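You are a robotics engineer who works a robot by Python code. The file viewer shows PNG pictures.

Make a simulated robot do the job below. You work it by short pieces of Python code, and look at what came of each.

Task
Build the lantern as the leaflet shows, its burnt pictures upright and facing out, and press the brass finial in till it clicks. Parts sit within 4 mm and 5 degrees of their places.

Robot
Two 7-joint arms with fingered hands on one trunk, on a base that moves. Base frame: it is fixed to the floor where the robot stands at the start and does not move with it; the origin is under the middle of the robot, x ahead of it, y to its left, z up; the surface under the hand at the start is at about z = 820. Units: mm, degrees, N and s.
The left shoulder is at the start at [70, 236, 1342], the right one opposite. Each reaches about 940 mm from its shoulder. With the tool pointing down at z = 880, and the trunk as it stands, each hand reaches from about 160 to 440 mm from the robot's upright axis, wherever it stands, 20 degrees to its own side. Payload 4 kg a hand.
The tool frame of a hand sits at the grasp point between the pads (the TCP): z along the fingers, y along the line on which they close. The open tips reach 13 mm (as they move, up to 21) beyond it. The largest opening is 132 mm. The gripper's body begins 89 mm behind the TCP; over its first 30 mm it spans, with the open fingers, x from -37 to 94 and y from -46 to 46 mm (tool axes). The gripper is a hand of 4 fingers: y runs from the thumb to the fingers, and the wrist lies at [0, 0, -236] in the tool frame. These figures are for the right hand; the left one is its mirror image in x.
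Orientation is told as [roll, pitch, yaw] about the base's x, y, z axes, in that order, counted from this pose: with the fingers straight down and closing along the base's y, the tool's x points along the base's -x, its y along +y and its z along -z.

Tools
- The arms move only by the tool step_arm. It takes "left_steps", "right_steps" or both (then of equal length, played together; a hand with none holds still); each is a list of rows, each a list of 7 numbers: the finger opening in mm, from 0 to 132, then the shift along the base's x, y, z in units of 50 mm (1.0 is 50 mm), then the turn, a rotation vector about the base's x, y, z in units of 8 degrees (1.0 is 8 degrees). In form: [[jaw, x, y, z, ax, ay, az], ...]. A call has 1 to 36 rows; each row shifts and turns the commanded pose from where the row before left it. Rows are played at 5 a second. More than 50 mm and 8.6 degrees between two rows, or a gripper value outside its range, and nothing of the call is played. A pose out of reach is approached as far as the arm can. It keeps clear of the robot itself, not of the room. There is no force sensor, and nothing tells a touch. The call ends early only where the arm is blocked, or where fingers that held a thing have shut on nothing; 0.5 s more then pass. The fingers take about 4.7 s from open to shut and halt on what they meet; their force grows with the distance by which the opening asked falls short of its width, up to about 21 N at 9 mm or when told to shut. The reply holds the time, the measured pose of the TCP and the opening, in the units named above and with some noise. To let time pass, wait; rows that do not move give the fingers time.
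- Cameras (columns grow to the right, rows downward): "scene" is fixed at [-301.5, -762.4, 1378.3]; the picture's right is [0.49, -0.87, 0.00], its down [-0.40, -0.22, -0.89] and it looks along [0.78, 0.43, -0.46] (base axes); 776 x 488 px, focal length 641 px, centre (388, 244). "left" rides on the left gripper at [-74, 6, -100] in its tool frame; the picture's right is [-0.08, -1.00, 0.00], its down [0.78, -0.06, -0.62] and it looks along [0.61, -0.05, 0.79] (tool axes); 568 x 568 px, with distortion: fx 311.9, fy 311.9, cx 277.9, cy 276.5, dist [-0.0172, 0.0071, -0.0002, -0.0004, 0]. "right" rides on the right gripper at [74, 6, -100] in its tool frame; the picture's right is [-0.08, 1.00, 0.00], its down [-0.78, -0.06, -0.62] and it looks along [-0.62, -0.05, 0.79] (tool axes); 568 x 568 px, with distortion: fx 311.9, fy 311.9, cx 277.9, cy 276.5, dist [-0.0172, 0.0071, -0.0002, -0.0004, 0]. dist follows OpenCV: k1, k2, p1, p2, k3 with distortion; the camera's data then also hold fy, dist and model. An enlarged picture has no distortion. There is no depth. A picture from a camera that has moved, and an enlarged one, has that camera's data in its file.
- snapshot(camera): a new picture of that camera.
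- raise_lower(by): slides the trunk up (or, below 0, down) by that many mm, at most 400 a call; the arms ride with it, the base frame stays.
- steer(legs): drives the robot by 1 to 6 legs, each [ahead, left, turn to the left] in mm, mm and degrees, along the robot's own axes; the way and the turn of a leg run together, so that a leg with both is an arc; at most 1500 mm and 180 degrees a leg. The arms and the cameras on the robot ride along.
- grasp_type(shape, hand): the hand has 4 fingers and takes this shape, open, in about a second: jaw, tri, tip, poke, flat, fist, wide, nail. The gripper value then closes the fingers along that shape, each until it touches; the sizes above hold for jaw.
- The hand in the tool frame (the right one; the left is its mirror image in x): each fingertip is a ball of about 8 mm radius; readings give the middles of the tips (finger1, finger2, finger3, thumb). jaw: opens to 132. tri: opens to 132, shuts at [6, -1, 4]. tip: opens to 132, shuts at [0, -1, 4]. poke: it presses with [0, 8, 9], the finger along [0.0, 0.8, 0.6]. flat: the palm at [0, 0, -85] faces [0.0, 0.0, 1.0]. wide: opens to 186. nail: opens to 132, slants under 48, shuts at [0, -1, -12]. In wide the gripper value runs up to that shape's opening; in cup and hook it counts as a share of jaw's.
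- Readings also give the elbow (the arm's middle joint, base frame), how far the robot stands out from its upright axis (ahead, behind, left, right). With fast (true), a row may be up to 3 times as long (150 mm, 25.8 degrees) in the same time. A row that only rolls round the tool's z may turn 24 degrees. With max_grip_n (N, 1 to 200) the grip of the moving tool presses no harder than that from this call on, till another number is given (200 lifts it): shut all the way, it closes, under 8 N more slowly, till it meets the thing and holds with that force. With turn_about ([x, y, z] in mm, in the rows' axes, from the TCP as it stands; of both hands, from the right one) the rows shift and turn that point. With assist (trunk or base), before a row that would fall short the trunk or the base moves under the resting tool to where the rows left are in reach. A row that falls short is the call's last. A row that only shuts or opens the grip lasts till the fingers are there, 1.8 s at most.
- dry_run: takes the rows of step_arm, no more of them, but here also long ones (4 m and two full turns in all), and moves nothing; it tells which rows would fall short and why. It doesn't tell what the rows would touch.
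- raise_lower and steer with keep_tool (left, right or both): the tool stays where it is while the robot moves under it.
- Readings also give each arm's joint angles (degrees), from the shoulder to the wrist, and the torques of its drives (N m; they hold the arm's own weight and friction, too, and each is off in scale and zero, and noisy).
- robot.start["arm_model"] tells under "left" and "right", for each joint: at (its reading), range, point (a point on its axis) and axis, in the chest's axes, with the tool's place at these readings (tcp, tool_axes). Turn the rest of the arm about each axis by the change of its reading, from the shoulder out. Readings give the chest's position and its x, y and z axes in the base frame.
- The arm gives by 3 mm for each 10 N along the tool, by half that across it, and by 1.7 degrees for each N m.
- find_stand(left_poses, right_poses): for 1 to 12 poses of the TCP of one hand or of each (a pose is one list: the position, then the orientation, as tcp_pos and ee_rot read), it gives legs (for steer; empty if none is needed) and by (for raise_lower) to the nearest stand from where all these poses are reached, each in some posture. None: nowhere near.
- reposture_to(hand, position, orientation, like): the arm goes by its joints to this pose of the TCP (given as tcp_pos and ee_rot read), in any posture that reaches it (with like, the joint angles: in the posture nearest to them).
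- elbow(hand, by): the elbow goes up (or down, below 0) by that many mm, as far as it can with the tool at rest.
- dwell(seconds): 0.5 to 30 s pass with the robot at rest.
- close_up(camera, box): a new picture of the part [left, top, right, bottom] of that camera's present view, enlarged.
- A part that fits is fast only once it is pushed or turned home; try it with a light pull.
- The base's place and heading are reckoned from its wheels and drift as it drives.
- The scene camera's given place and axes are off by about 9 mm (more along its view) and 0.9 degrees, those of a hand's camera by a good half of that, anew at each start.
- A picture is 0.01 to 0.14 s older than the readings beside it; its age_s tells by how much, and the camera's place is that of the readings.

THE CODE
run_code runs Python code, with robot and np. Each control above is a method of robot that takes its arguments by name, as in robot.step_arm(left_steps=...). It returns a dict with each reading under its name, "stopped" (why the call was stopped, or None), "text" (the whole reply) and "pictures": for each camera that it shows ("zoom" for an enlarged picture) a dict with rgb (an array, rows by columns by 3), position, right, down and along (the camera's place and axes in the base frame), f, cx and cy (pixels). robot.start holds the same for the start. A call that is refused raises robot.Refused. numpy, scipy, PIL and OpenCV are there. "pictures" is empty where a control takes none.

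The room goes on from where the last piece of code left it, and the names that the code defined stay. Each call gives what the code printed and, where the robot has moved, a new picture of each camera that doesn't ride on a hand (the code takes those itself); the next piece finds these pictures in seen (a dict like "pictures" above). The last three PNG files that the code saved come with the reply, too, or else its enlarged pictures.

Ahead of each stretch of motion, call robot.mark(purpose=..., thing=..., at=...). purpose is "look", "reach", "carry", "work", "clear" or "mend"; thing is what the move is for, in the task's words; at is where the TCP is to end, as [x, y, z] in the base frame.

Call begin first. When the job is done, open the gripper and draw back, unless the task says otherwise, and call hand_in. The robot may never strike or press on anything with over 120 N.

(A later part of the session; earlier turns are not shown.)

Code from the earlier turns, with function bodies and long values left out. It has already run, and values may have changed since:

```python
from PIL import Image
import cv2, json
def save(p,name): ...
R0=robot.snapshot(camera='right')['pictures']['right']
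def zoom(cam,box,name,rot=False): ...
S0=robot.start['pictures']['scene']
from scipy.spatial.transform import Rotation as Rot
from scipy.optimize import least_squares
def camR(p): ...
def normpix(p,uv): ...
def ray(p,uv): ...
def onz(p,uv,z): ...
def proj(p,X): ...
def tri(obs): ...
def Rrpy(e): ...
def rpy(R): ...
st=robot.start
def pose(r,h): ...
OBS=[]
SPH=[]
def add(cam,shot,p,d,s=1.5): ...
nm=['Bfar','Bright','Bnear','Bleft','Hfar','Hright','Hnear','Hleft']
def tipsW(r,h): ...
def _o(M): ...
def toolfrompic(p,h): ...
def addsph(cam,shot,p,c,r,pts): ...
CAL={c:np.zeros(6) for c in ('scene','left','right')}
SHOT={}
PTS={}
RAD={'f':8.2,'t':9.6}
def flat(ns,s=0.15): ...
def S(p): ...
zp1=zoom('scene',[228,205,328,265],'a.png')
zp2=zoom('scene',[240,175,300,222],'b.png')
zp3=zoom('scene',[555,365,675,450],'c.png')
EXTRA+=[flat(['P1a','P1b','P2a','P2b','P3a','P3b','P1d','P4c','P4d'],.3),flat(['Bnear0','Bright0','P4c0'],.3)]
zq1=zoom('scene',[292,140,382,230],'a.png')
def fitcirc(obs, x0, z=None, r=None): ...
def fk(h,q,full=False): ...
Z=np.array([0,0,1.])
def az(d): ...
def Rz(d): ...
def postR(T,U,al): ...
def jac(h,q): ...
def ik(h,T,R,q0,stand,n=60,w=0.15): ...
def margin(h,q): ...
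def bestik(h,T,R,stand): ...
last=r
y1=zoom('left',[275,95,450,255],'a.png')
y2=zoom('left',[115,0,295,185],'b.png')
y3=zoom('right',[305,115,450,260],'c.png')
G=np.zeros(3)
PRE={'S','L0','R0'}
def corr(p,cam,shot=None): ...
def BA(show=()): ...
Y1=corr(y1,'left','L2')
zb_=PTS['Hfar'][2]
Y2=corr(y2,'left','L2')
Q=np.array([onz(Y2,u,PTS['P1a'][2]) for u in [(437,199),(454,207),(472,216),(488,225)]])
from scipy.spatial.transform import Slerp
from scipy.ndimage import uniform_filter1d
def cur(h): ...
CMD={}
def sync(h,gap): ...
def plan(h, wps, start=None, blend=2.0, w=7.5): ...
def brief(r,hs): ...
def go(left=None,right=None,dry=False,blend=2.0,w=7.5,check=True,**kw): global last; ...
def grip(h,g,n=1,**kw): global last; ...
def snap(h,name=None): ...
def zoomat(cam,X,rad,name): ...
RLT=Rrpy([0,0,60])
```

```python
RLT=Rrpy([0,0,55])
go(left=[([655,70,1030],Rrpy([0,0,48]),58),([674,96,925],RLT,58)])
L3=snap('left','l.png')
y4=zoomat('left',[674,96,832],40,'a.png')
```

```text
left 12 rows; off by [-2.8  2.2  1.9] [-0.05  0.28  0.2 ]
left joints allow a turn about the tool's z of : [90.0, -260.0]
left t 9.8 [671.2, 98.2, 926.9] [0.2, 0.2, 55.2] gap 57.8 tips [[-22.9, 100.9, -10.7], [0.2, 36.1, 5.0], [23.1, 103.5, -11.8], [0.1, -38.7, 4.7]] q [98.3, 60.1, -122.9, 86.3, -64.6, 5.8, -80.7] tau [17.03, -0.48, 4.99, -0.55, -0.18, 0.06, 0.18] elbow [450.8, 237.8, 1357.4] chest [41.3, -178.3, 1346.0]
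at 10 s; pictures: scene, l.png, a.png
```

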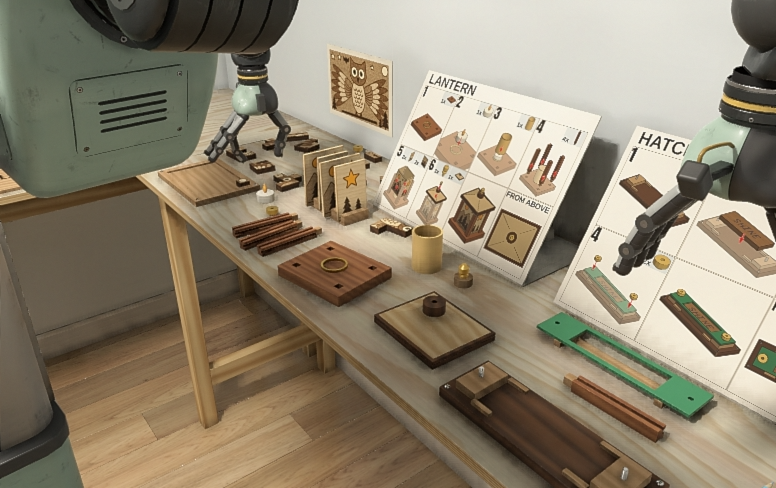

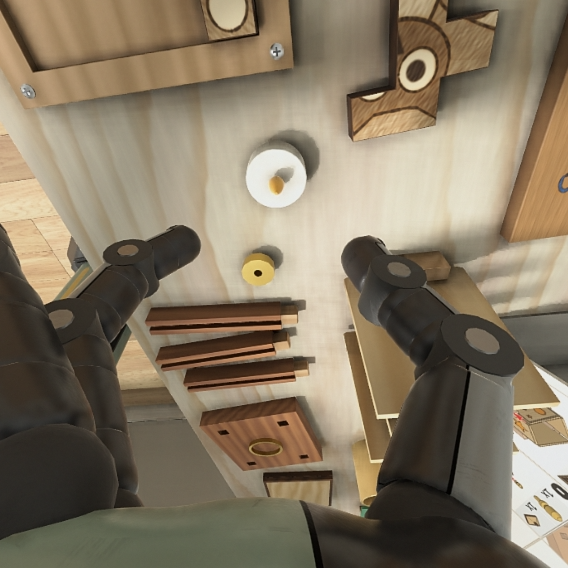

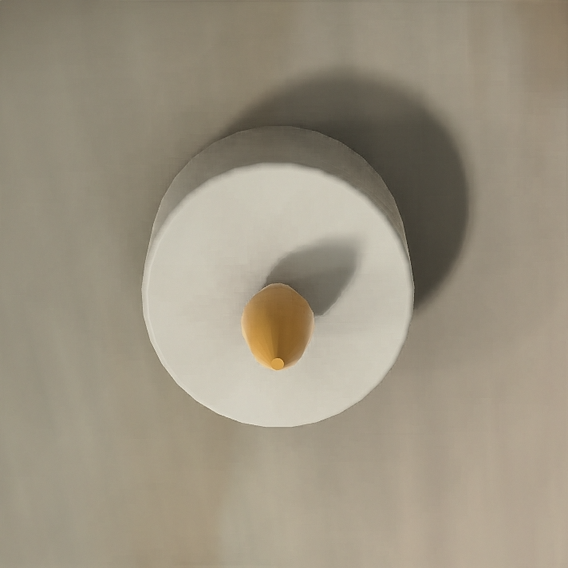

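```python
t,R=toolfrompic(L3,'left'); print(t,rpy(R))
y5=zoom('left',[255,10,455,160],'a.png')
y6=zoom('left',[190,375,340,490],'b.png')
y7=zoom('left',[335,250,568,500],'c.png')
print(tri([(corr(y4,'left'),(277.5,364)),(S(zp2),(333,92))]))
```

```text
[672.62  99.15 925.45] [ 0.18  0.06 55.15]
(array([673.2 ,  95.75, 857.66]), [0.3, 0.3])
at 10 s; pictures: a.png, b.png, c.png
```

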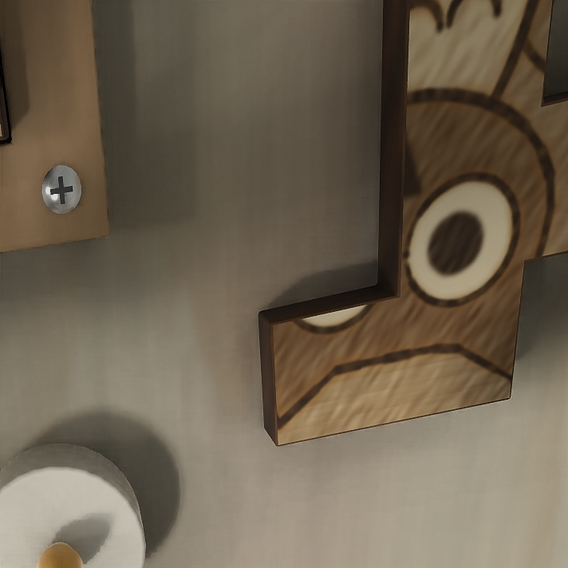

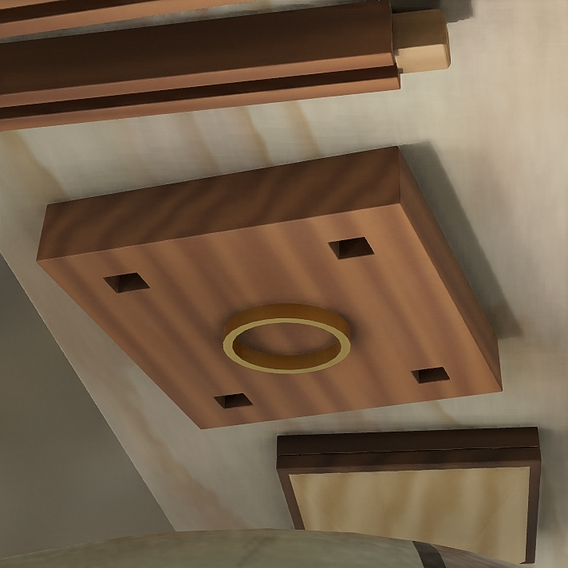

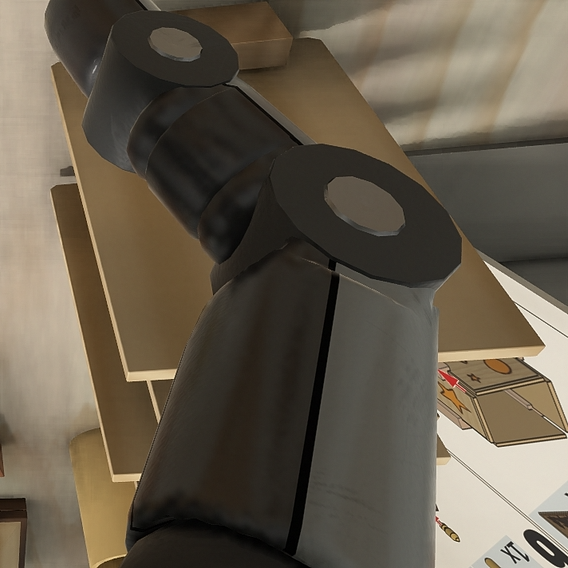

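```python
add('left','L3',y5,dict(screw=(61,190),eye1=(277,446),eye2=(510,399),eye3=(272,323),pupil=(456,243)))
add('left','L3',y4,dict(flame=(277.5,364)))
add('scene','S',zp2,dict(screw=(235,95),eye1=(510,122),eye2=(688,64),eye3=(449,92),pupil=(567,45),flame=(333,93)),3)
add('left','L3',y6,dict(Bfar=(401,203),Bleft=(37,261),Bnear=(201,429),Bright=(502,390),Hfar=(351.5,248),Hleft=(127,283),Hnear=(233.5,401),Hright=(431.5,375),Rleft=(289,474),Rfar=(530,466)))
BA(['flame','Hfar','Hleft','Hnear','Hright','P1a','P4a0'])
Y4=corr(y4,'left','L3')
print(fitcirc([(S(zp2),[(248,190),(340,220),(433,182),(290,157),(385,151),(400,210),(280,214)]),(Y4,[(142,295),(414,295),(278,427),(278,163),(182,388),(374,388)])],[670,100,836,18]))
```

```text
cost 18.9 n 376 [8.15 9.56] G [0.65 2.19 0.04]
scene [-5.91  1.31 -5.5  -0.38 -0.19  0.07]
left [ 2.68  2.72  0.79 -0.49  0.13  0.13]
right [-0.22  0.03 13.86 -0.46 -0.34  0.07]
L0 [ 0.17  0.55 -0.13 -0.05  0.02  0.04]
L2 [-0.27 -0.41  0.05  0.05 -0.02 -0.04]
L3 [-0.02  0.18 -0.   -0.02 -0.    0.01]
R0 [ 0.32  0.28  0.13 -0.03  0.02  0.03]
R2 [-0.22 -0.17  0.09  0.02 -0.03 -0.02]
Hfar [ 523.16 -173.46  839.6 ]
Hleft [ 445.09 -155.74  839.6 ]
Hnear [ 421.72 -257.09  839.6 ]
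Hright [ 499.73 -275.15  839.6 ]
P1a [472.36 -46.51 837.57]
P4a0 [ 332.3  -761.15  820.88]
flame [672.77  95.68 857.32]
[]
(array([672.84,  95.74, 836.93,  19.01]), 0.85)
at 10 s; pictures: none, as the robot has not moved
```

```python
sync('left',58)
go(left=[([672.8,95.7,855],RLT,54),([672.8,95.7,837.5],RLT,54,18)])
grip('left',0,max_grip_n=10)
L4=snap('left','l.png'); print(toolfrompic(L4,'left')[0])
y=zoomat('scene',[673,96,845],45,'a.png')
```

```text
left 6 rows; off by [ 0.  -0.6 -0.1] [-0.15 -0.38 -0.4 ]
left joints allow a turn about the tool's z of : [100.0, -270.0]
left t 11.5 [672.8, 95.1, 837.4] [-0.4, -0.1, 54.6] gap 54.3 tips [[-23.2, 98.7, -8.7], [0.3, 35.4, 4.7], [22.4, 102.1, -11.4], [-0.3, -37.5, 3.3]] q [86.3, 55.3, -123.2, 78.5, -53.4, 4.4, -81.9] tau [17.37, 1.41, 4.53, -0.92, -0.05, -0.15, 0.15] elbow [467.3, 214.2, 1312.4] chest [41.3, -178.4, 1346.0]
left joints allow a turn about the tool's z of : [100.0, -270.0]
left t 13.2 [672.9, 95.3, 837.6] [-0.4, -0.1, 54.6] gap 33.0 tips [[-23.2, 92.8, -4.9], [-0.5, 23.8, 4.8], [23.6, 94.0, -4.9], [0.6, -25.8, 3.1]] q [86.3, 55.3, -123.2, 78.5, -53.4, 4.4, -81.9] tau [16.88, 1.84, 4.59, -0.79, -0.09, -0.04, 0.06] elbow [467.3, 214.2, 1312.4] chest [41.4, -178.3, 1346.0]
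[673.01  96.87 838.72]
at 13 s; pictures: scene, l.png, a.png
```

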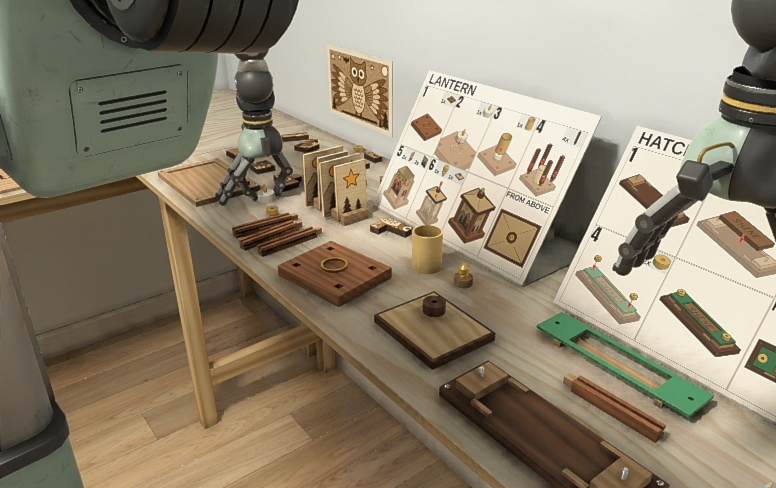

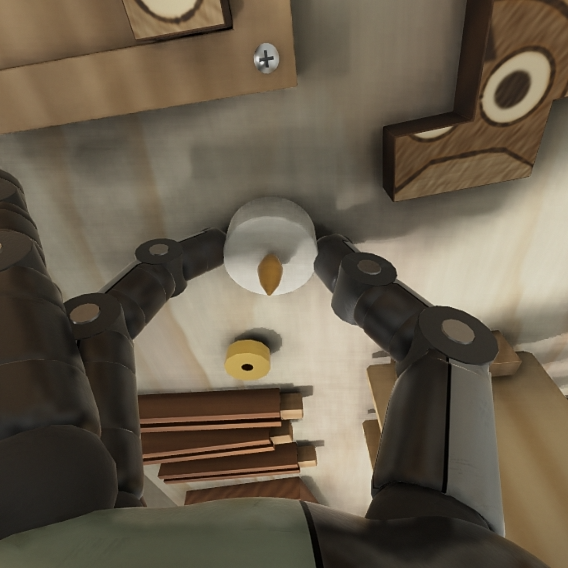

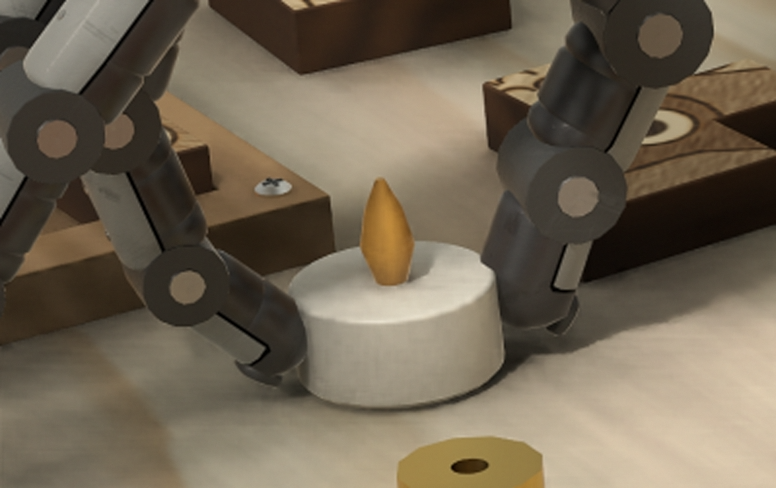

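```python
def stand_now():
    c=last['chest position']; a=last['chest axes'][0]; return [c[0],c[1],np.degrees(np.arctan2(a[1],a[0])),c[2]]
def fkw(h,q):
    T,Rt,P=fk(h,q,True); A=np.array(last['chest axes']).T; c=np.array(last['chest position'])
    return A@T+c,A@Rt,P@A.T+c
print('leaflet foot',onz(S(S0),(372,203),820),onz(S(S0),(523,285),820),'jig leaflet foot',onz(S(S0),(555,302),820))
print('leaflet top right',tri([(S(S0),(602,115)),(corr(R0,'right','R0'),(247,529))]))
RW=Rrpy([0,0,77]); TW=np.array([515,-395,985.])
qt,e,el=ik('right',TW,RW,[85,25,-110,95,-68,-5,-25],stand_now()); print(qt,e,el)
q0=np.array(last['right_joint angles'])
for s in np.linspace(0,1,9):
    T,Rt,P=fkw('right',q0+(qt-q0)*s); print(T,Rt[:,2],P[3])
sync('right',132)
go(right=[([430,-480,1070],Rrpy([0,0,50]),132),(TW,RW,132)],dry=True);
```

```text
leaflet foot [ 770.16 -113.56  820.  ] [ 602.02 -507.18  820.  ] jig leaflet foot [ 576.51 -569.13  820.  ]
leaflet top right (array([ 737.36, -566.94, 1084.38]), [0.6, 0.6])
[ 100.83   16.   -114.67   94.31  -67.58    8.98  -17.14] 5.380248037634327e-13 [ 333.07 -588.94 1399.45]
[ 252.16 -770.87 1086.98] [ 0.  0. -1.] [  -1.51 -714.8  1529.91]
[ 242.46 -762.91 1041.1 ] [ 0.11  0.15 -0.98] [ -51.23 -739.28 1459.19]
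[ 266.87 -716.65  988.38] [ 0.19  0.31 -0.93] [ -59.01 -755.02 1377.85]
[ 317.07 -641.82  950.04] [ 0.22  0.46 -0.86] [ -24.44 -761.46 1304.99]
[ 373.67 -552.67  934.91] [ 0.17  0.57 -0.81] [  43.86 -756.81 1257.25]
[ 419.67 -467.11  937.75] [ 0.07  0.59 -0.8 ] [ 130.66 -738.71 1244.84]
[ 450.96 -403.99  947.37] [-0.03  0.51 -0.86] [ 218.02 -705.02 1269.59]
[ 477.42 -378.2   959.18] [-0.07  0.3  -0.95] [ 289.42 -654.82 1324.97]
[ 514.02 -394.64  983.49] [-0.  0. -1.] [ 333.21 -588.99 1398.25]
17 rows; right hand would fall short: row 13, 14, 15, 16, 17 (row 13: joint 1, 2 at its end (1 is at the shoulder); short by 32.0 mm and 6.0 degrees; another posture of the arm reaches the last pose; with assist the robot looks for a place from which the rows are in reach)
right fingertips at the last pose, as now bent (base frame): [[438.0, -400.0, 981.0], [443.0, -378.0, 981.0], [448.0, -355.0, 980.0], [588.0, -411.0, 982.0]]
at 13 s; pictures: scene
```

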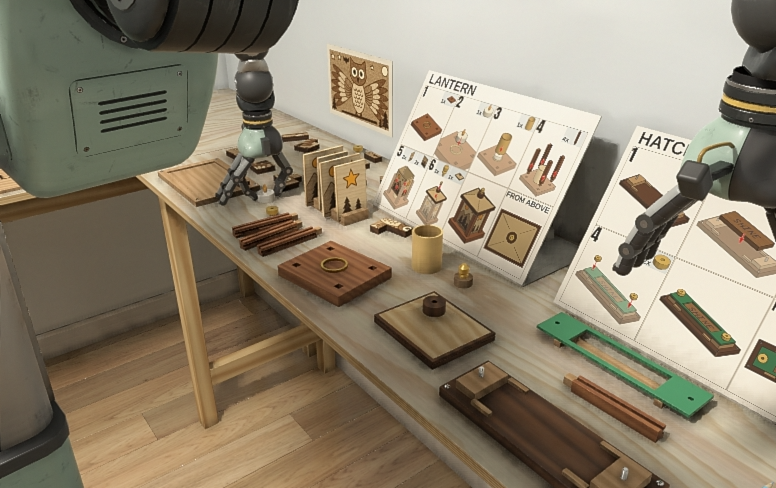

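```python
robot.mark(purpose='reach',thing='shade',at=[580,-338,880])
TW=np.array([515,-400,995.])
last=robot.reposture_to(hand='right',position=TW.tolist(),orientation=[0,0,77],like=[float(v) for v in qt]); brief(last,['right','left'])
last=robot.grasp_type(shape='tip',hand='right')
sync('right',132); sync('left',0)
C=np.mean([PTS[n] for n in ('Hfar','Hleft','Hnear','Hright')],0); print(C)
robot.mark(purpose='carry',thing='tea light',at=[float(C[0]),float(C[1]),858])
go(left=[([671,95,885],RLT,0,25),([600,45,905],RLT,0),([C[0]+8,C[1]+15,900],RLT,0),([C[0],C[1],872],RLT,0,22)])
L5=snap('left','l.png'); R5=snap('right','r.png')
y8=zoomat('scene',C+[0,0,18],40,'a.png')
```

```text
right t 18.5 [515.9, -398.5, 995.5] [0.2, 0.0, 76.7] gap 132.1 tips [[23.0, 74.2, 5.0], [0.3, 74.0, 5.2], [-23.1, 74.3, 4.8], [-0.3, -75.7, 3.7]] q [101.6, 17.1, -113.2, 95.5, -69.3, 9.2, -16.9] tau [23.87, 0.73, 7.45, -0.83, 0.02, 0.26, 0.11] elbow [331.4, -595.5, 1401.7] chest [43.0, -177.1, 1347.2]
left t 18.5 [672.6, 95.4, 837.1] [-0.4, -0.1, 54.6] gap 32.8 tips [[-23.1, 83.7, 2.0], [-0.5, 23.8, 4.8], [23.3, 77.7, 2.7], [0.6, -25.8, 3.1]] q [86.4, 55.5, -123.2, 78.9, -53.4, 4.2, -81.8] tau [17.18, 1.97, 4.58, -0.69, -0.14, 0.05, 0.12] elbow [465.5, 218.4, 1318.7] chest [43.0, -177.1, 1347.2]
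[ 472.42 -215.36  839.6 ]
left 16 rows; off by [119.48 240.06  30.2 ] [ 0.02 -0.14  0.3 ]
STOPPED stopped in row 7 (left hand): the held thing left the tool; the commanded pose is now the measured one
left joints allow a turn about the tool's z of : [110.0, -240.0]
stopped in row 7 (left hand) : the held thing left the tool; the commanded pose is now the measured one
left t 21.1 [591.9, 24.7, 902.2] [-0.1, -0.1, 55.3] gap 15.5 tips [[-23.2, 95.9, -6.1], [-0.5, 13.1, 5.3], [21.8, 96.1, -6.7], [0.7, -18.6, 3.0]] q [94.4, 60.2, -120.6, 105.0, -63.4, -4.7, -63.7] tau [14.59, 0.73, 5.47, 0.17, 0.03, 0.0, -0.06] elbow [453.9, 239.0, 1349.3] chest [42.8, -178.2, 1347.7]
Traceback (most recent call last):
  File "code25", line 9, in <module>
    go(left=[([671,95,885],RLT,0,25),([600,45,905],RLT,0),([C[0]+8,C[1]+15,900],RLT,0),([C[0],C[1],872],RLT,0,22)])
    ~~^^^^^^^^^^^^^^^^^^^^^^^^^^^^^^^^^^^^^^^^^^^^^^^^^^^^^^^^^^^^^^^^^^^^^^^^^^^^^^^^^^^^^^^^^^^^^^^^^^^^^^^^^^^^^
  File "code19", line 56, in go
    if r['stopped']: raise RuntimeError(r['stopped'])
                     ^^^^^^^^^^^^^^^^^^^^^^^^^^^^^^^^
RuntimeError: stopped in row 7 (left hand): the held thing left the tool; the commanded pose is now the measured one
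at 21 s; pictures: scene
```

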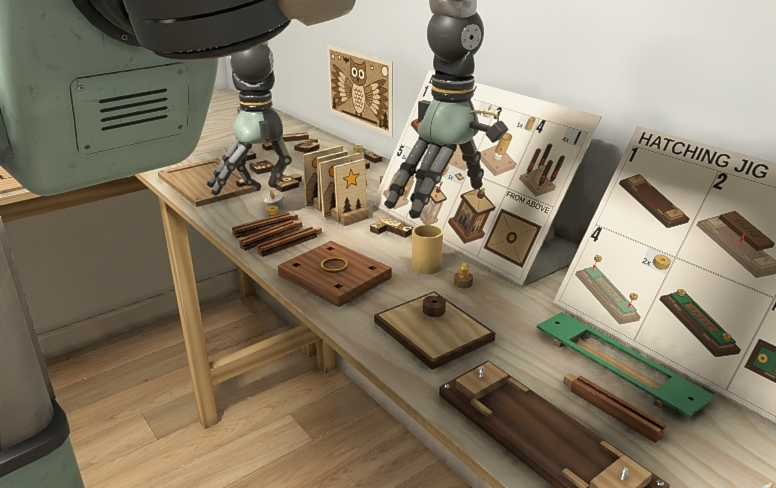

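```python
L5=snap('left','l.png')
y8=zoom('scene',[235,165,315,225],'a.png')
y9=zoomat('left',[640,60,832],55,'b.png')
```

```text
at 21 s; pictures: l.png, a.png, b.png
```

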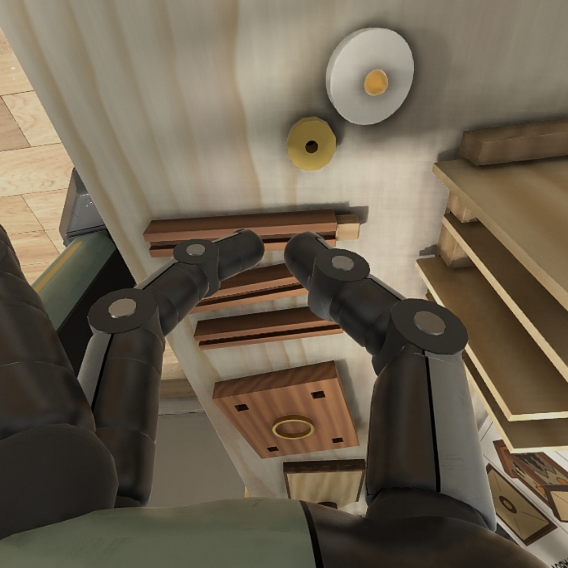

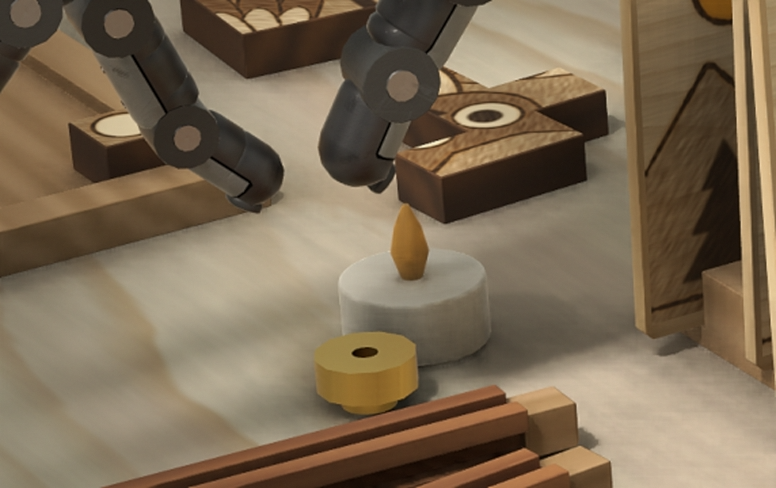

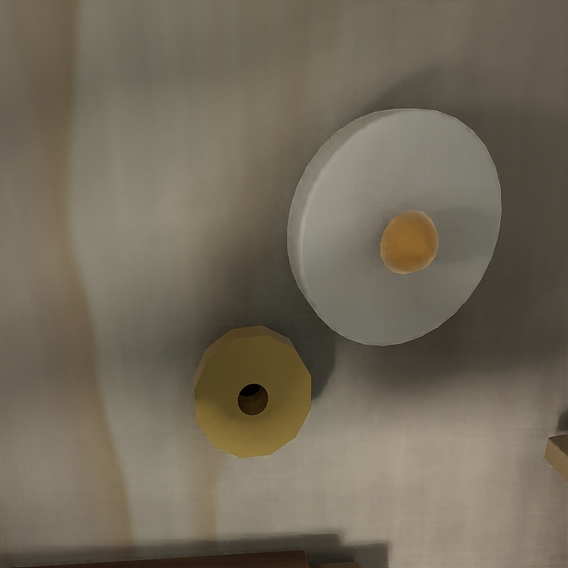

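```python
def draw(p,cam,items,name,scale=1,shot=None,crop=None):
    q=corr(p,cam,shot); im=cv2.resize(p['rgb'],None,fx=scale,fy=scale,interpolation=cv2.INTER_CUBIC).copy()
    for pts,col in items:
        uv=(proj(q,pts)+0.0)*scale+(scale-1)/2
        cv2.polylines(im,[np.round(uv*16).astype(np.int32)],False,col,1,cv2.LINE_AA,4)
    if crop: im=im[crop[1]*scale:crop[3]*scale,crop[0]*scale:crop[2]*scale]
    Image.fromarray(im).save(name)
def circ(c,r,n=Z):
    n=np.array(n,float)/np.linalg.norm(n); u=np.cross(n,[1,0.1,0.05]);u/=np.linalg.norm(u);v=np.cross(n,u); a=np.linspace(0,2*np.pi,61)
    return np.array(c)+r*(np.outer(np.cos(a),u)+np.outer(np.sin(a),v))
t4,R4=toolfrompic(L4,'left'); tp=t4+np.array([[-0.5,23.8,4.8],[0.6,-25.8,3.1]])@R4.T; print(tp)
for p,cam,n,s,cr in ((y,'scene','a.png',1,None),(L4,'left','b.png',4,[170,160,400,330])):
    o=corr(p,cam)['position']
    draw(p,cam,[(circ(tp[0],8.15,tp[0]-o),(255,0,0)),(circ(tp[1],9.5,tp[1]-o),(255,0,0)),(circ([672.8,95.7,836.9],19),(0,200,0)),(circ([672.8,95.7,820.6],19),(0,200,0)),(circ(PTS['screw'],3),(0,0,255))],n,s,crop=cr)
Y9=corr(y9,'left')
print(fitcirc([(S(y8),[(339,282),(489,276),(415,306),(370,257),(455,255)]),(Y9,[(301,245),(502,205),(415,108),(380,346)])],[650,50,836,18]))
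print('nut',tri([(S(y8),(365,352)),(Y9,(253,399))]),onz(S(zp2),(410,345),834.5))
```

```text
[[653.93 111.05 833.73]
 [693.72  81.44 835.82]]
(array([658.15,  49.8 , 837.14,  18.76]), 1.64)
nut (array([620.87,  36.14, 834.01]), [0.4, 0.4]) [619.76  35.87 834.5 ]
at 21 s; pictures: a.png, b.png
```

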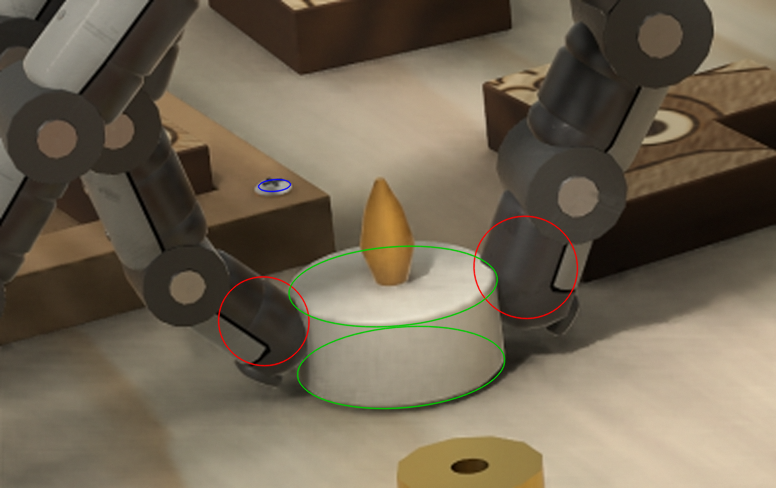

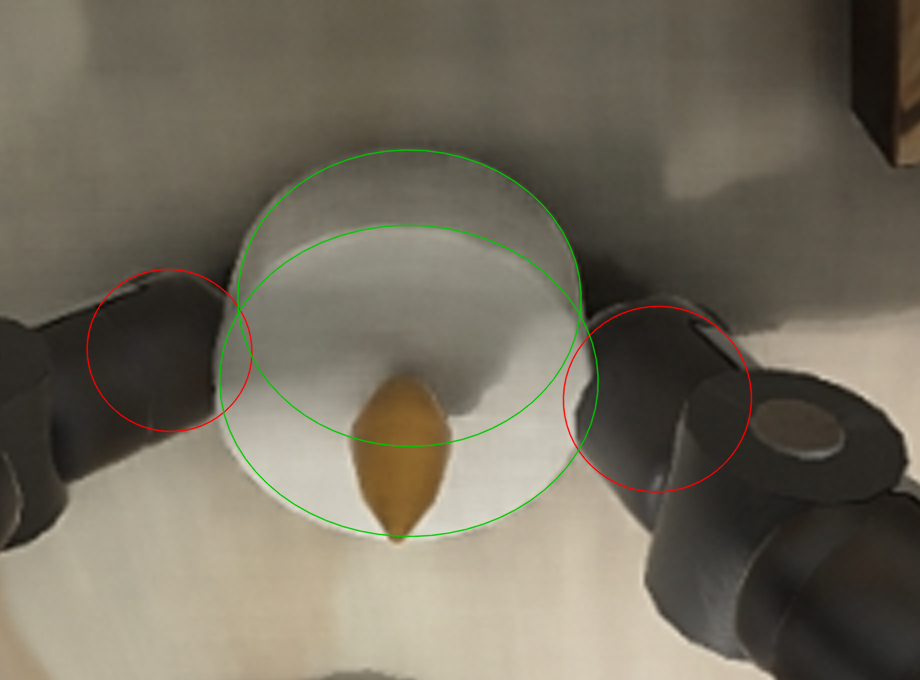

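```python
y10=zoom('left',[400,140,568,310],'a.png')
y11=zoom('left',[450,350,568,468],'b.png')
y12=zoom('left',[205,345,375,500],'c.png')
print('D top near back',tri([(S(zq1),(204,77)),(corr(y7,'left','L3'),(126,373))]))
print('D top far back',tri([(S(zq1),(414,28)),(corr(y7,'left','L3'),(545,346))]))
print('D bottom near back',tri([(S(zq1),(217,355)),(corr(y7,'left','L3'),(51,65))]))
```

```text
D top near back (array([674.61, -10.44, 941.83]), [0.5, 0.5])
D top far back (array([761.75, -47.17, 941.41]), [0.2, 0.2])
D bottom near back (array([676.31,  -7.  , 827.9 ]), [0.1, 0.1])
at 21 s; pictures: a.png, b.png, c.png
```

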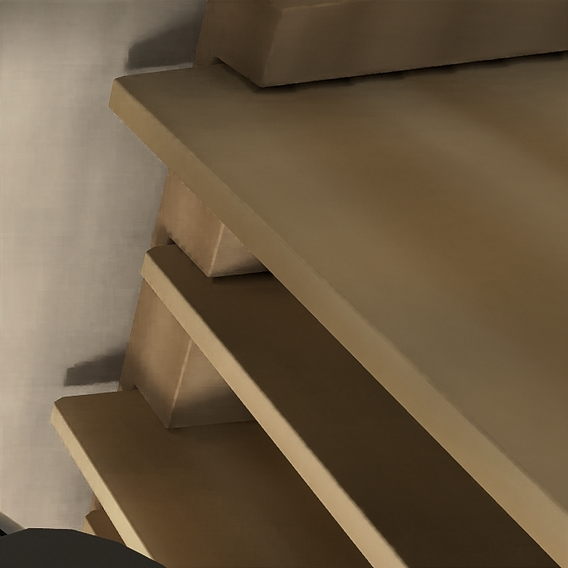

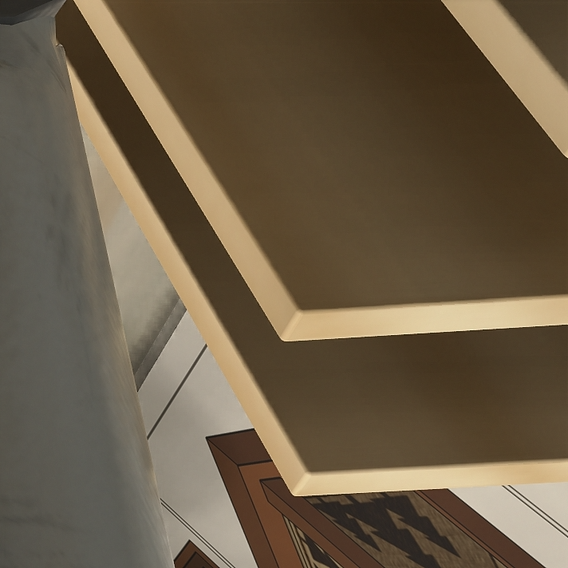

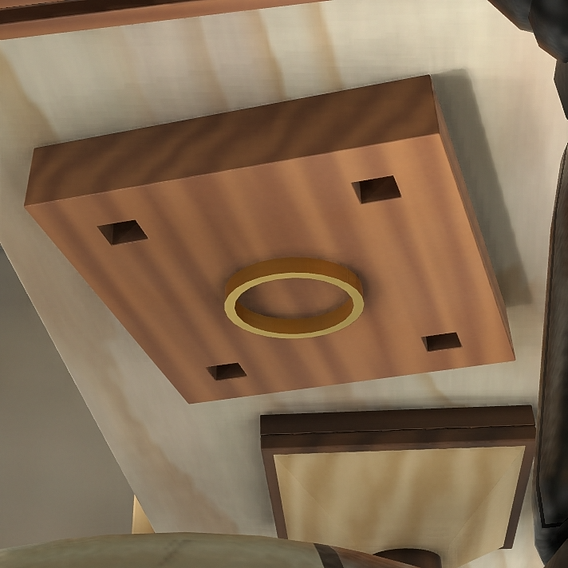

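```python
RLT=Rrpy([0,0,58]); LT=np.array([658.15,49.8,0]); tg=LT+6.4*RLT[:,0]
robot.mark(purpose='mend',thing='tea light',at=[float(tg[0]),float(tg[1]),835])
last=robot.grasp_type(shape='tri',hand='left'); sync('left',132)
go(left=[([606,55,896],RLT,56,10),(tg+[0,0,868],RLT,56,8)])
L6=snap('left','l.png')
y13=zoomat('left',[658,50,832],50,'a.png')
y14=zoomat('scene',[658,50,850],45,'b.png')
```

```text
left 13 rows; off by [-1.16  0.13  1.1 ] [-0.03  0.14 -0.2 ]
left joints allow a turn about the tool's z of : [110.0, -250.0]
left t 25.8 [653.6, 44.5, 869.1] [0.1, 0.1, 57.8] gap 56.1 tips [[-23.3, 36.7, 5.4], [0.7, 36.3, 4.7], [22.9, 102.5, -12.0], [-0.8, -38.8, 3.5]] q [89.2, 54.7, -120.2, 87.6, -59.1, 0.7, -70.9] tau [17.77, 1.57, 5.51, 0.31, -0.13, -0.06, 0.17] elbow [471.7, 210.9, 1328.4] chest [43.8, -177.3, 1348.1]
at 26 s; pictures: scene, l.png, a.png, b.png
```

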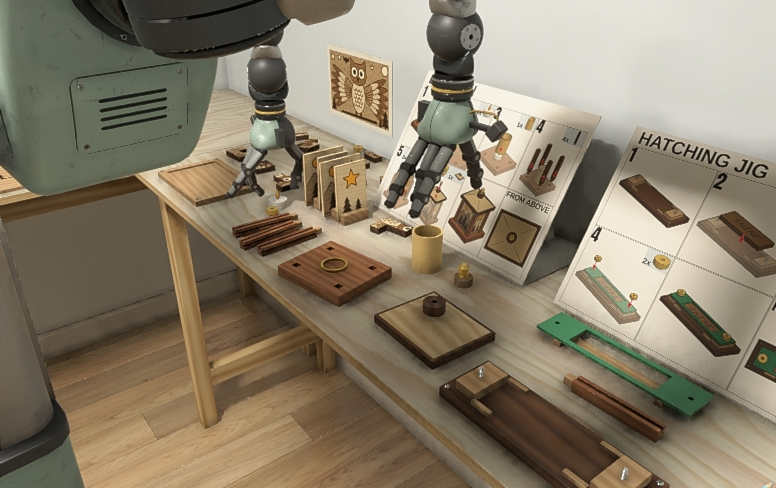

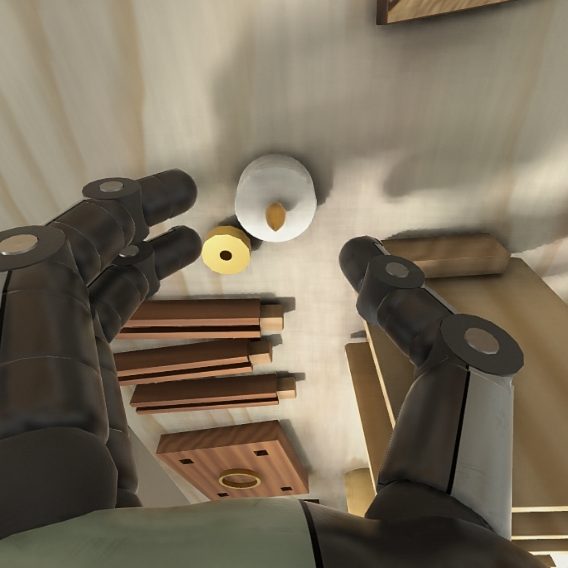

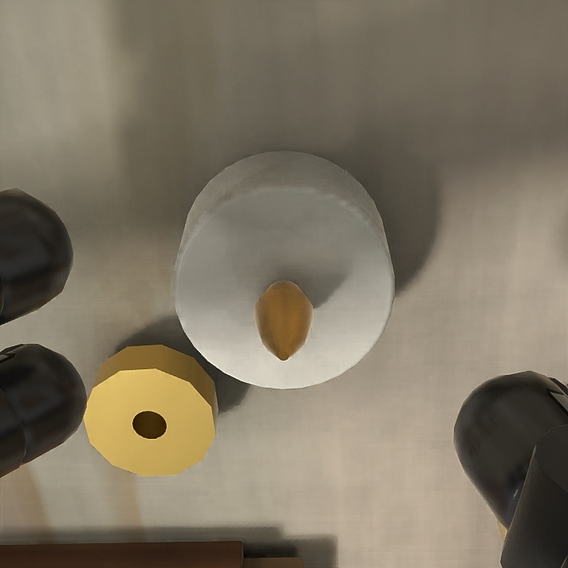

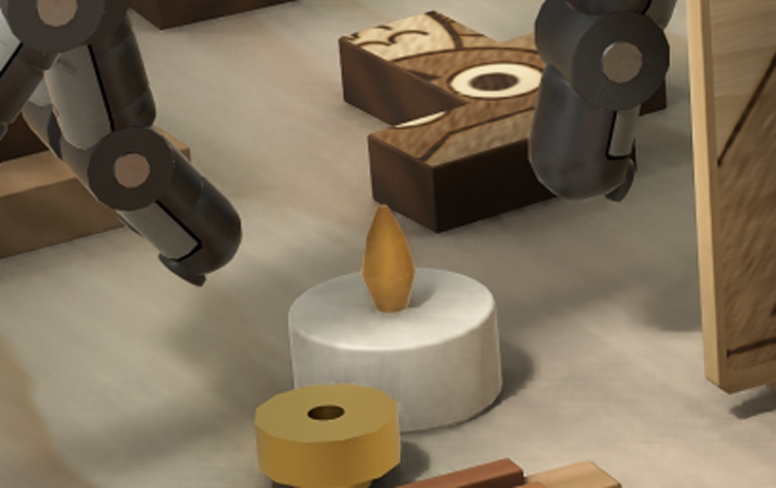

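```python
Y=corr(y13,'left')
c,e=fitcirc([(S(y14),[(289,315),(496,303),(395,349),(330,277),(450,271)]),(Y,[(175,285),(395,285),(284,388),(284,186),(207,360),(362,358)])],[650,50,836,18]); print(c,e)
print(fitcirc([(Y,[(175,285),(395,285),(284,388),(284,186),(207,360),(362,358)])],[650,50,836,18],z=836.9))
t6,R6=toolfrompic(L6,'left'); print(t6)
sync('left',56); tg=np.r_[c[:2],0]+6.0*RLT[:,0]
go(left=[(tg+[0,0,835.5],RLT,50,16)])
grip('left',0,max_grip_n=6)
L7=snap('left','l.png'); print(toolfrompic(L7,'left')[0])
y14=zoomat('scene',[658,50,840],45,'b.png')
```

```text
[658.32  50.59 837.09  19.01] 0.76
(array([658.33,  50.34, 836.9 ,  18.86]), 0.18)
[653.68  45.67 869.16]
left 5 rows; off by [-1.64 -0.51 -0.6 ] [ 0.34 -0.21 -0.1 ]
left joints allow a turn about the tool's z of : [110.0, -260.0]
left t 27.1 [653.5, 45.0, 834.9] [0.0, -0.4, 57.9] gap 49.5 tips [[-22.2, 32.7, 4.8], [0.0, 33.0, 4.7], [22.7, 99.3, -8.7], [0.4, -33.6, 4.3]] q [85.0, 52.6, -120.4, 84.1, -55.3, -0.2, -71.7] tau [17.85, 2.54, 4.91, 0.05, -0.01, 0.03, 0.11] elbow [474.3, 202.8, 1314.9] chest [43.7, -177.3, 1348.1]
left joints allow a turn about the tool's z of : [110.0, -260.0]
left t 29.0 [653.9, 45.1, 835.0] [0.0, -0.4, 57.9] gap 30.9 tips [[-23.4, 19.4, 5.2], [-0.2, 23.5, 5.4], [22.6, 92.0, -4.0], [0.5, -24.6, 2.6]] q [85.0, 52.6, -120.4, 84.0, -55.3, -0.1, -71.8] tau [18.08, 1.07, 5.16, 0.05, -0.05, 0.01, 0.12] elbow [474.3, 202.8, 1314.9] chest [43.7, -177.4, 1348.1]
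[655.31  45.58 836.05]
at 29 s; pictures: scene, l.png, b.png
```

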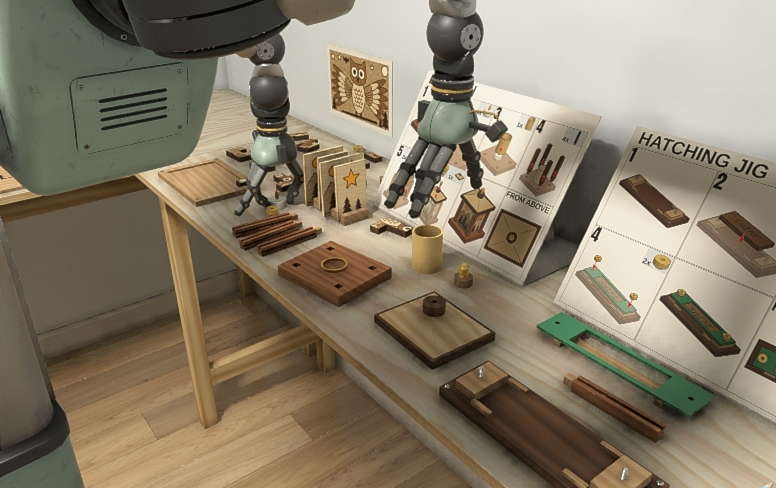

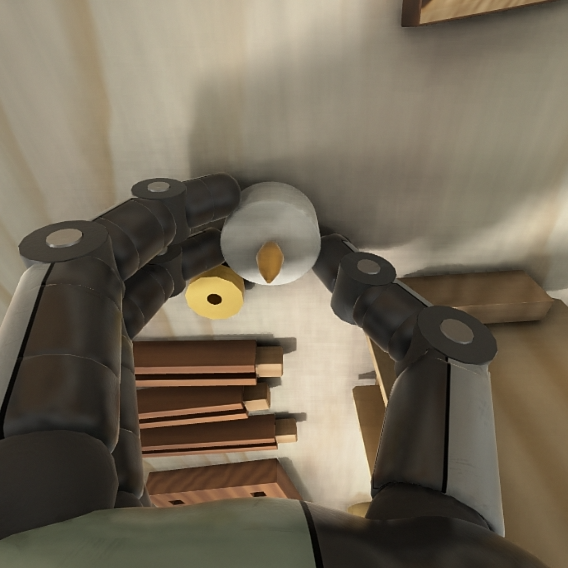

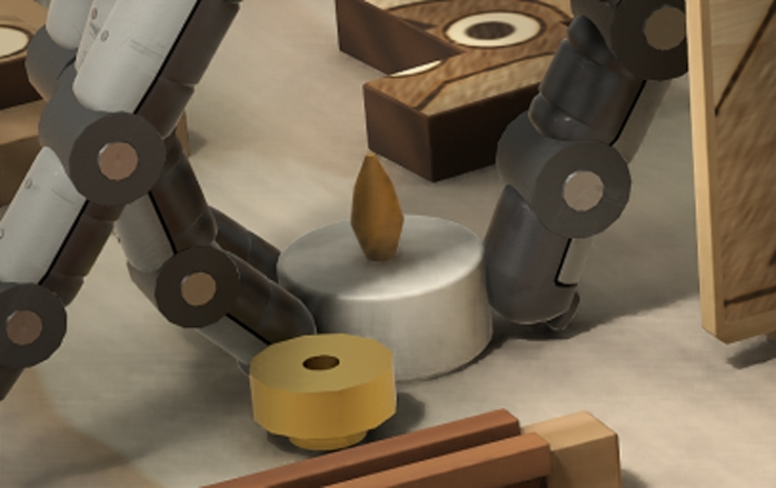

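```python
robot.mark(purpose='carry',thing='tea light',at=[float(C[0]),float(C[1]),858])
go(left=[(tg+[-3,0,862],RLT,0,9)])
L8=snap('left')
def side(ps,box,name,s=4):
    ims=[cv2.resize(p['rgb'][box[1]:box[3],box[0]:box[2]],None,fx=s,fy=s,interpolation=cv2.INTER_CUBIC) for p in ps]
    Image.fromarray(np.hstack(ims)).save(name)
side([L7,L8],[190,160,360,310],'a.png',3)
y14=zoomat('scene',[658,50,860],45,'b.png')
```

```text
left 5 rows; off by [-1.04  0.69 -0.5 ] [ 0.34 -0.21 -0.1 ]
left joints allow a turn about the tool's z of : [110.0, -250.0]
left t 30.5 [651.1, 46.2, 861.5] [0.0, -0.4, 57.9] gap 30.5 tips [[-23.4, 19.4, 5.2], [-0.2, 23.5, 5.4], [22.7, 93.9, -4.0], [0.5, -24.6, 2.6]] q [89.2, 54.3, -121.6, 87.8, -57.6, 0.2, -70.4] tau [17.71, 1.7, 4.9, -0.64, -0.09, 0.12, 0.02] elbow [473.5, 211.4, 1328.2] chest [43.8, -177.3, 1348.0]
at 31 s; pictures: scene, a.png, b.png
```

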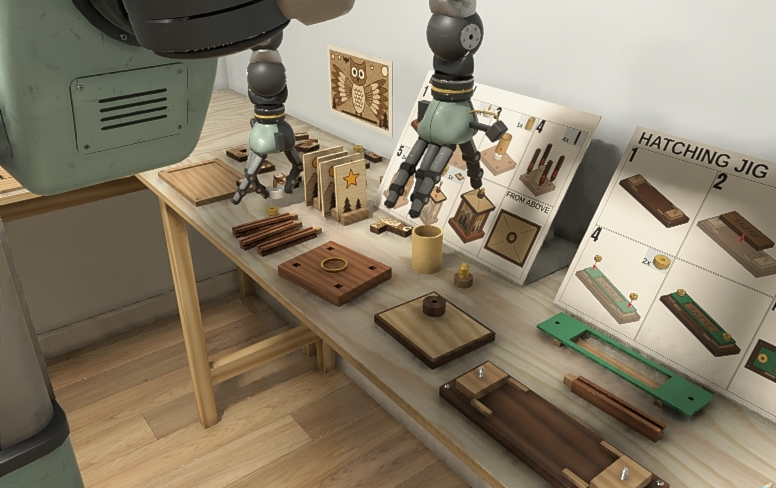

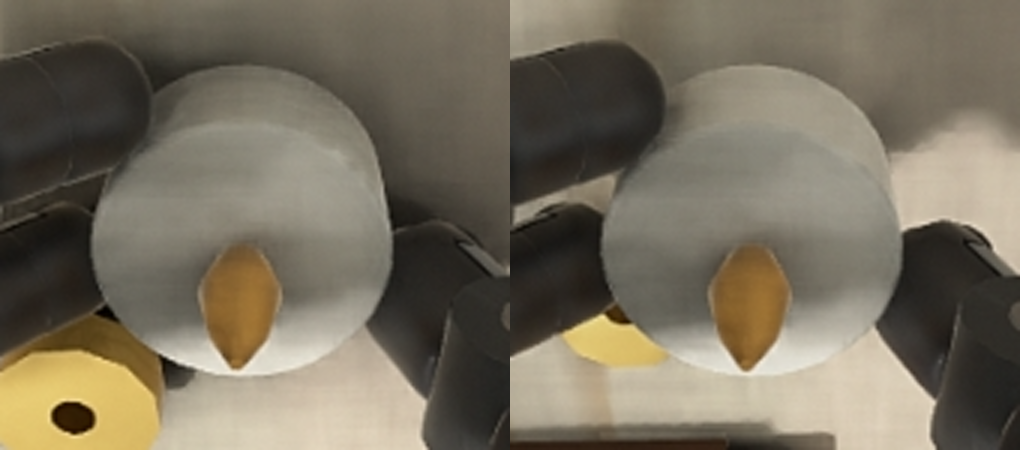

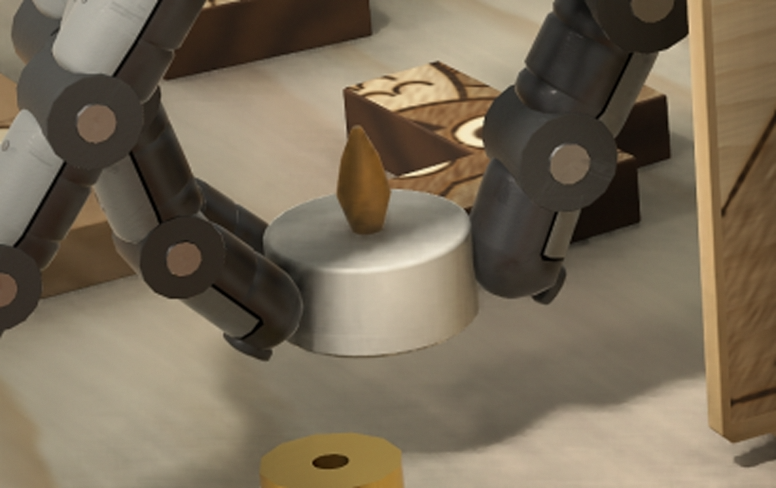

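```python
tg=np.r_[C[:2],0]+7.0*RLT[:,0]
go(left=[([605,30,890],RLT,0,25),(tg+[8,15,888],RLT,0,30),(tg+[0,0,867],RLT,0,18)],blend=2.5)
L9=snap('left','l.png'); R5=snap('right','r.png')
y15=zoomat('scene',C+[0,0,18],35,'a.png')
y16=zoomat('left',C+[0,0,15],36,'b.png')
y17=zoomat('right',C+[0,0,18],42,'c.png')
```

```text
left 16 rows; off by [-0.32  0.8  -0.5 ] [ 0.34 -0.21 -0.1 ]
left joints allow a turn about the tool's z of : [160.0, -200.0]
left t 34.7 [468.4, -220.5, 866.5] [0.0, -0.4, 57.9] gap 29.3 tips [[-22.5, 18.6, 4.2], [-0.2, 23.5, 5.4], [22.7, 93.9, -4.0], [-0.8, -25.9, 4.2]] q [83.5, 23.2, -113.6, 107.2, -66.8, -13.7, -21.5] tau [17.79, 0.98, 5.06, 1.72, 0.01, 0.05, 0.01] elbow [524.4, 27.8, 1299.3] chest [43.4, -178.0, 1347.2]
at 35 s; pictures: scene, a.png, b.png, c.png
```

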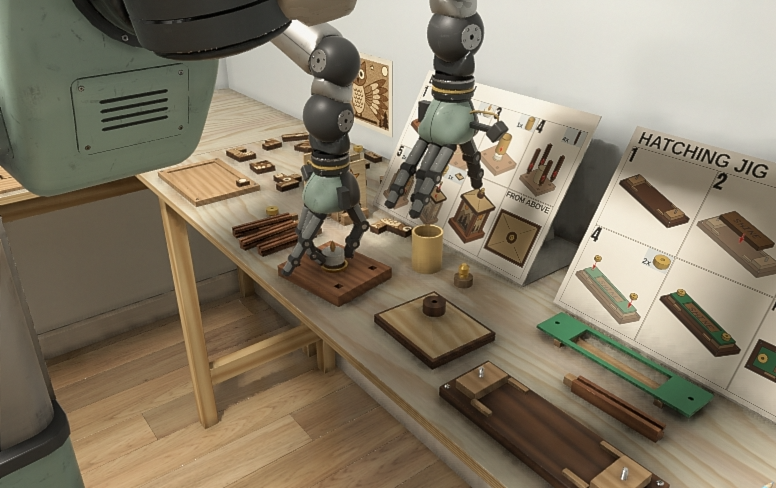

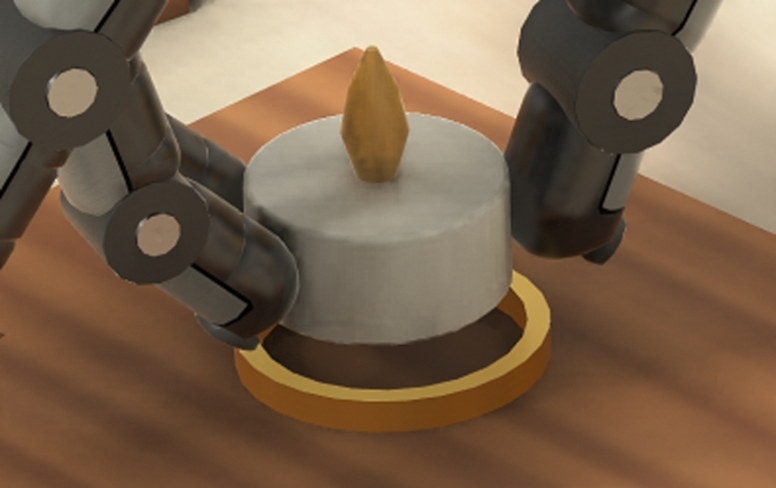

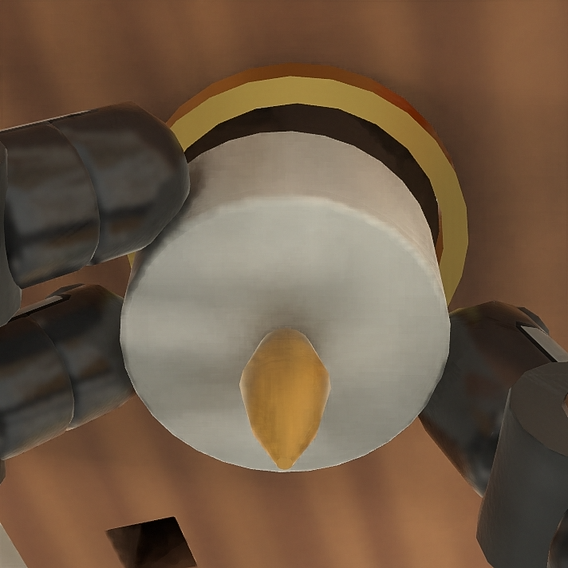

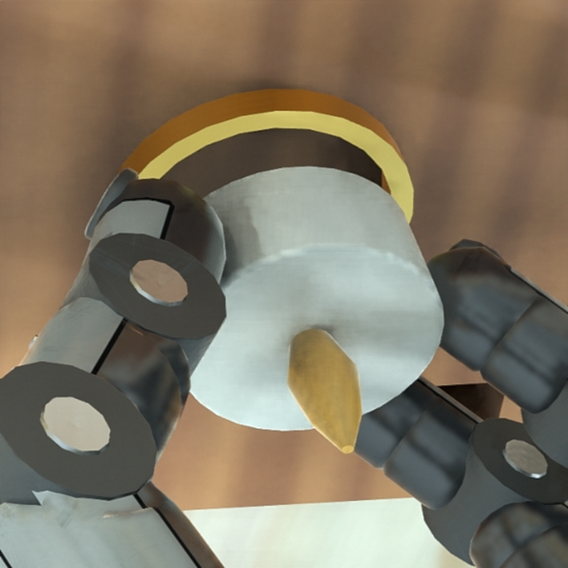

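```python
def shifted(q,d):
    q=dict(q); q['position']=q['position']+np.array(d); return q
ZR=844.4
views=[('scene',y15,[(260,345),(300,376),(390,390),(470,375),(525,320),(515,295)],[(234,340),(551,320),(390,402),(280,382),(500,376)],[(285,329),(335,342),(385,344),(440,336),(490,313),(512,285)],(371,47)),
('left',y16,[(190,146),(243,109),(296,103),(355,115),(405,152),(437,208),(440,232)],[(172,127),(235,84),(296,76),(365,92),(425,135),(462,195),(468,235),(128,255)],[(192,160),(240,137),(290,131),(350,141),(400,175),(430,220)],(285,465)),
('right',y17,[(165,176),(205,148),(250,131),(285,127),(335,135),(370,155),(388,190)],[(140,176),(195,136),(250,114),(285,110),(345,120),(390,150),(413,200)],[(210,195),(250,175),(305,166),(350,172),(385,193)],(347,449))]
ob=[];fl=[]
for cam,p,ri,ro,lb,f_ in views:
    q=corr(p,cam); a,e=fitcirc([(q,ri)],[472,-215,844,19],z=ZR,r=19.5); b,e2=fitcirc([(q,ro)],[472,-215,844,23],z=ZR,r=23.2)
    print(cam,a,e,b,e2,fitcirc([(q,ri)],[472,-215,844,19],z=ZR),fitcirc([(q,ro)],[472,-215,844,19],z=ZR))
    q=shifted(q,np.r_[C[:2]-(a[:2]+b[:2])/2,0]); ob.append((q,lb)); fl.append((q,f_))
cl,e=fitcirc(ob,[472,-215,850,19]); print('light bottom',cl,e,'flame',tri(fl),C)
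print(toolfrompic(L9,'left')[0])
```

```text
scene [ 472.68 -215.04  844.4    19.5 ] 0.21 [ 473.31 -214.9   844.4    23.2 ] 0.29 (array([ 472.54, -215.23,  844.4 ,   19.31]), 0.11) (array([ 472.97, -215.15,  844.4 ,   22.87]), 0.2)
left [ 473.73 -215.89  844.4    19.5 ] 0.3 [ 473.59 -216.47  844.4    23.2 ] 0.4 (array([ 473.81, -215.82,  844.4 ,   19.42]), 0.3) (array([ 473.77, -216.19,  844.4 ,   22.92]), 0.36)
right [ 472.5  -215.02  844.4    19.5 ] 0.4 [ 472.84 -214.45  844.4    23.2 ] 0.48 (array([ 472.16, -215.83,  844.4 ,   18.78]), 0.16) (array([ 472.38, -215.46,  844.4 ,   22.3 ]), 0.37)
light bottom [ 471.49 -214.67  851.78   19.15] 0.5 flame (array([ 471.02, -215.48,  889.56]), [0.4, 0.2, 0.2]) [ 472.42 -215.36  839.6 ]
[ 469.34 -220.81  868.3 ]
at 35 s; pictures: none, as the robot has not moved
```

```python
p0=CMD['left'][0]
go(left=[(p0+[1.1,-0.35,-4],None,0,5),(p0+[1.1,-0.35,-10.5],None,0,4)],blend=1)
L9=snap('left'); print(toolfrompic(L9,'left')[0])
y15=zoomat('scene',C+[0,0,18],35,'a.png')
y16=zoomat('left',C+[0,0,10],36,'b.png')
y17=zoomat('right',C+[0,0,18],42,'c.png')
```

```text
left 4 rows; off by [-1.22 -0.35  0.9 ] [ 0.42 -0.27 -0.1 ]
left joints allow a turn about the tool's z of : [160.0, -200.0]
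left t 35.9 [468.6, -222.0, 857.4] [0.0, -0.5, 57.9] gap 29.2 tips [[-22.9, 18.8, 4.4], [-0.2, 23.5, 5.4], [23.0, 90.4, -3.0], [-0.8, -24.2, 3.4]] q [82.6, 22.6, -114.0, 105.7, -66.2, -14.0, -22.5] tau [16.94, 0.37, 4.63, 1.27, 0.34, 0.09, 0.2] elbow [522.1, 25.1, 1291.2] chest [41.4, -178.3, 1346.9]
[ 469.43 -220.25  858.17]
at 36 s; pictures: scene, a.png, b.png, c.png
```

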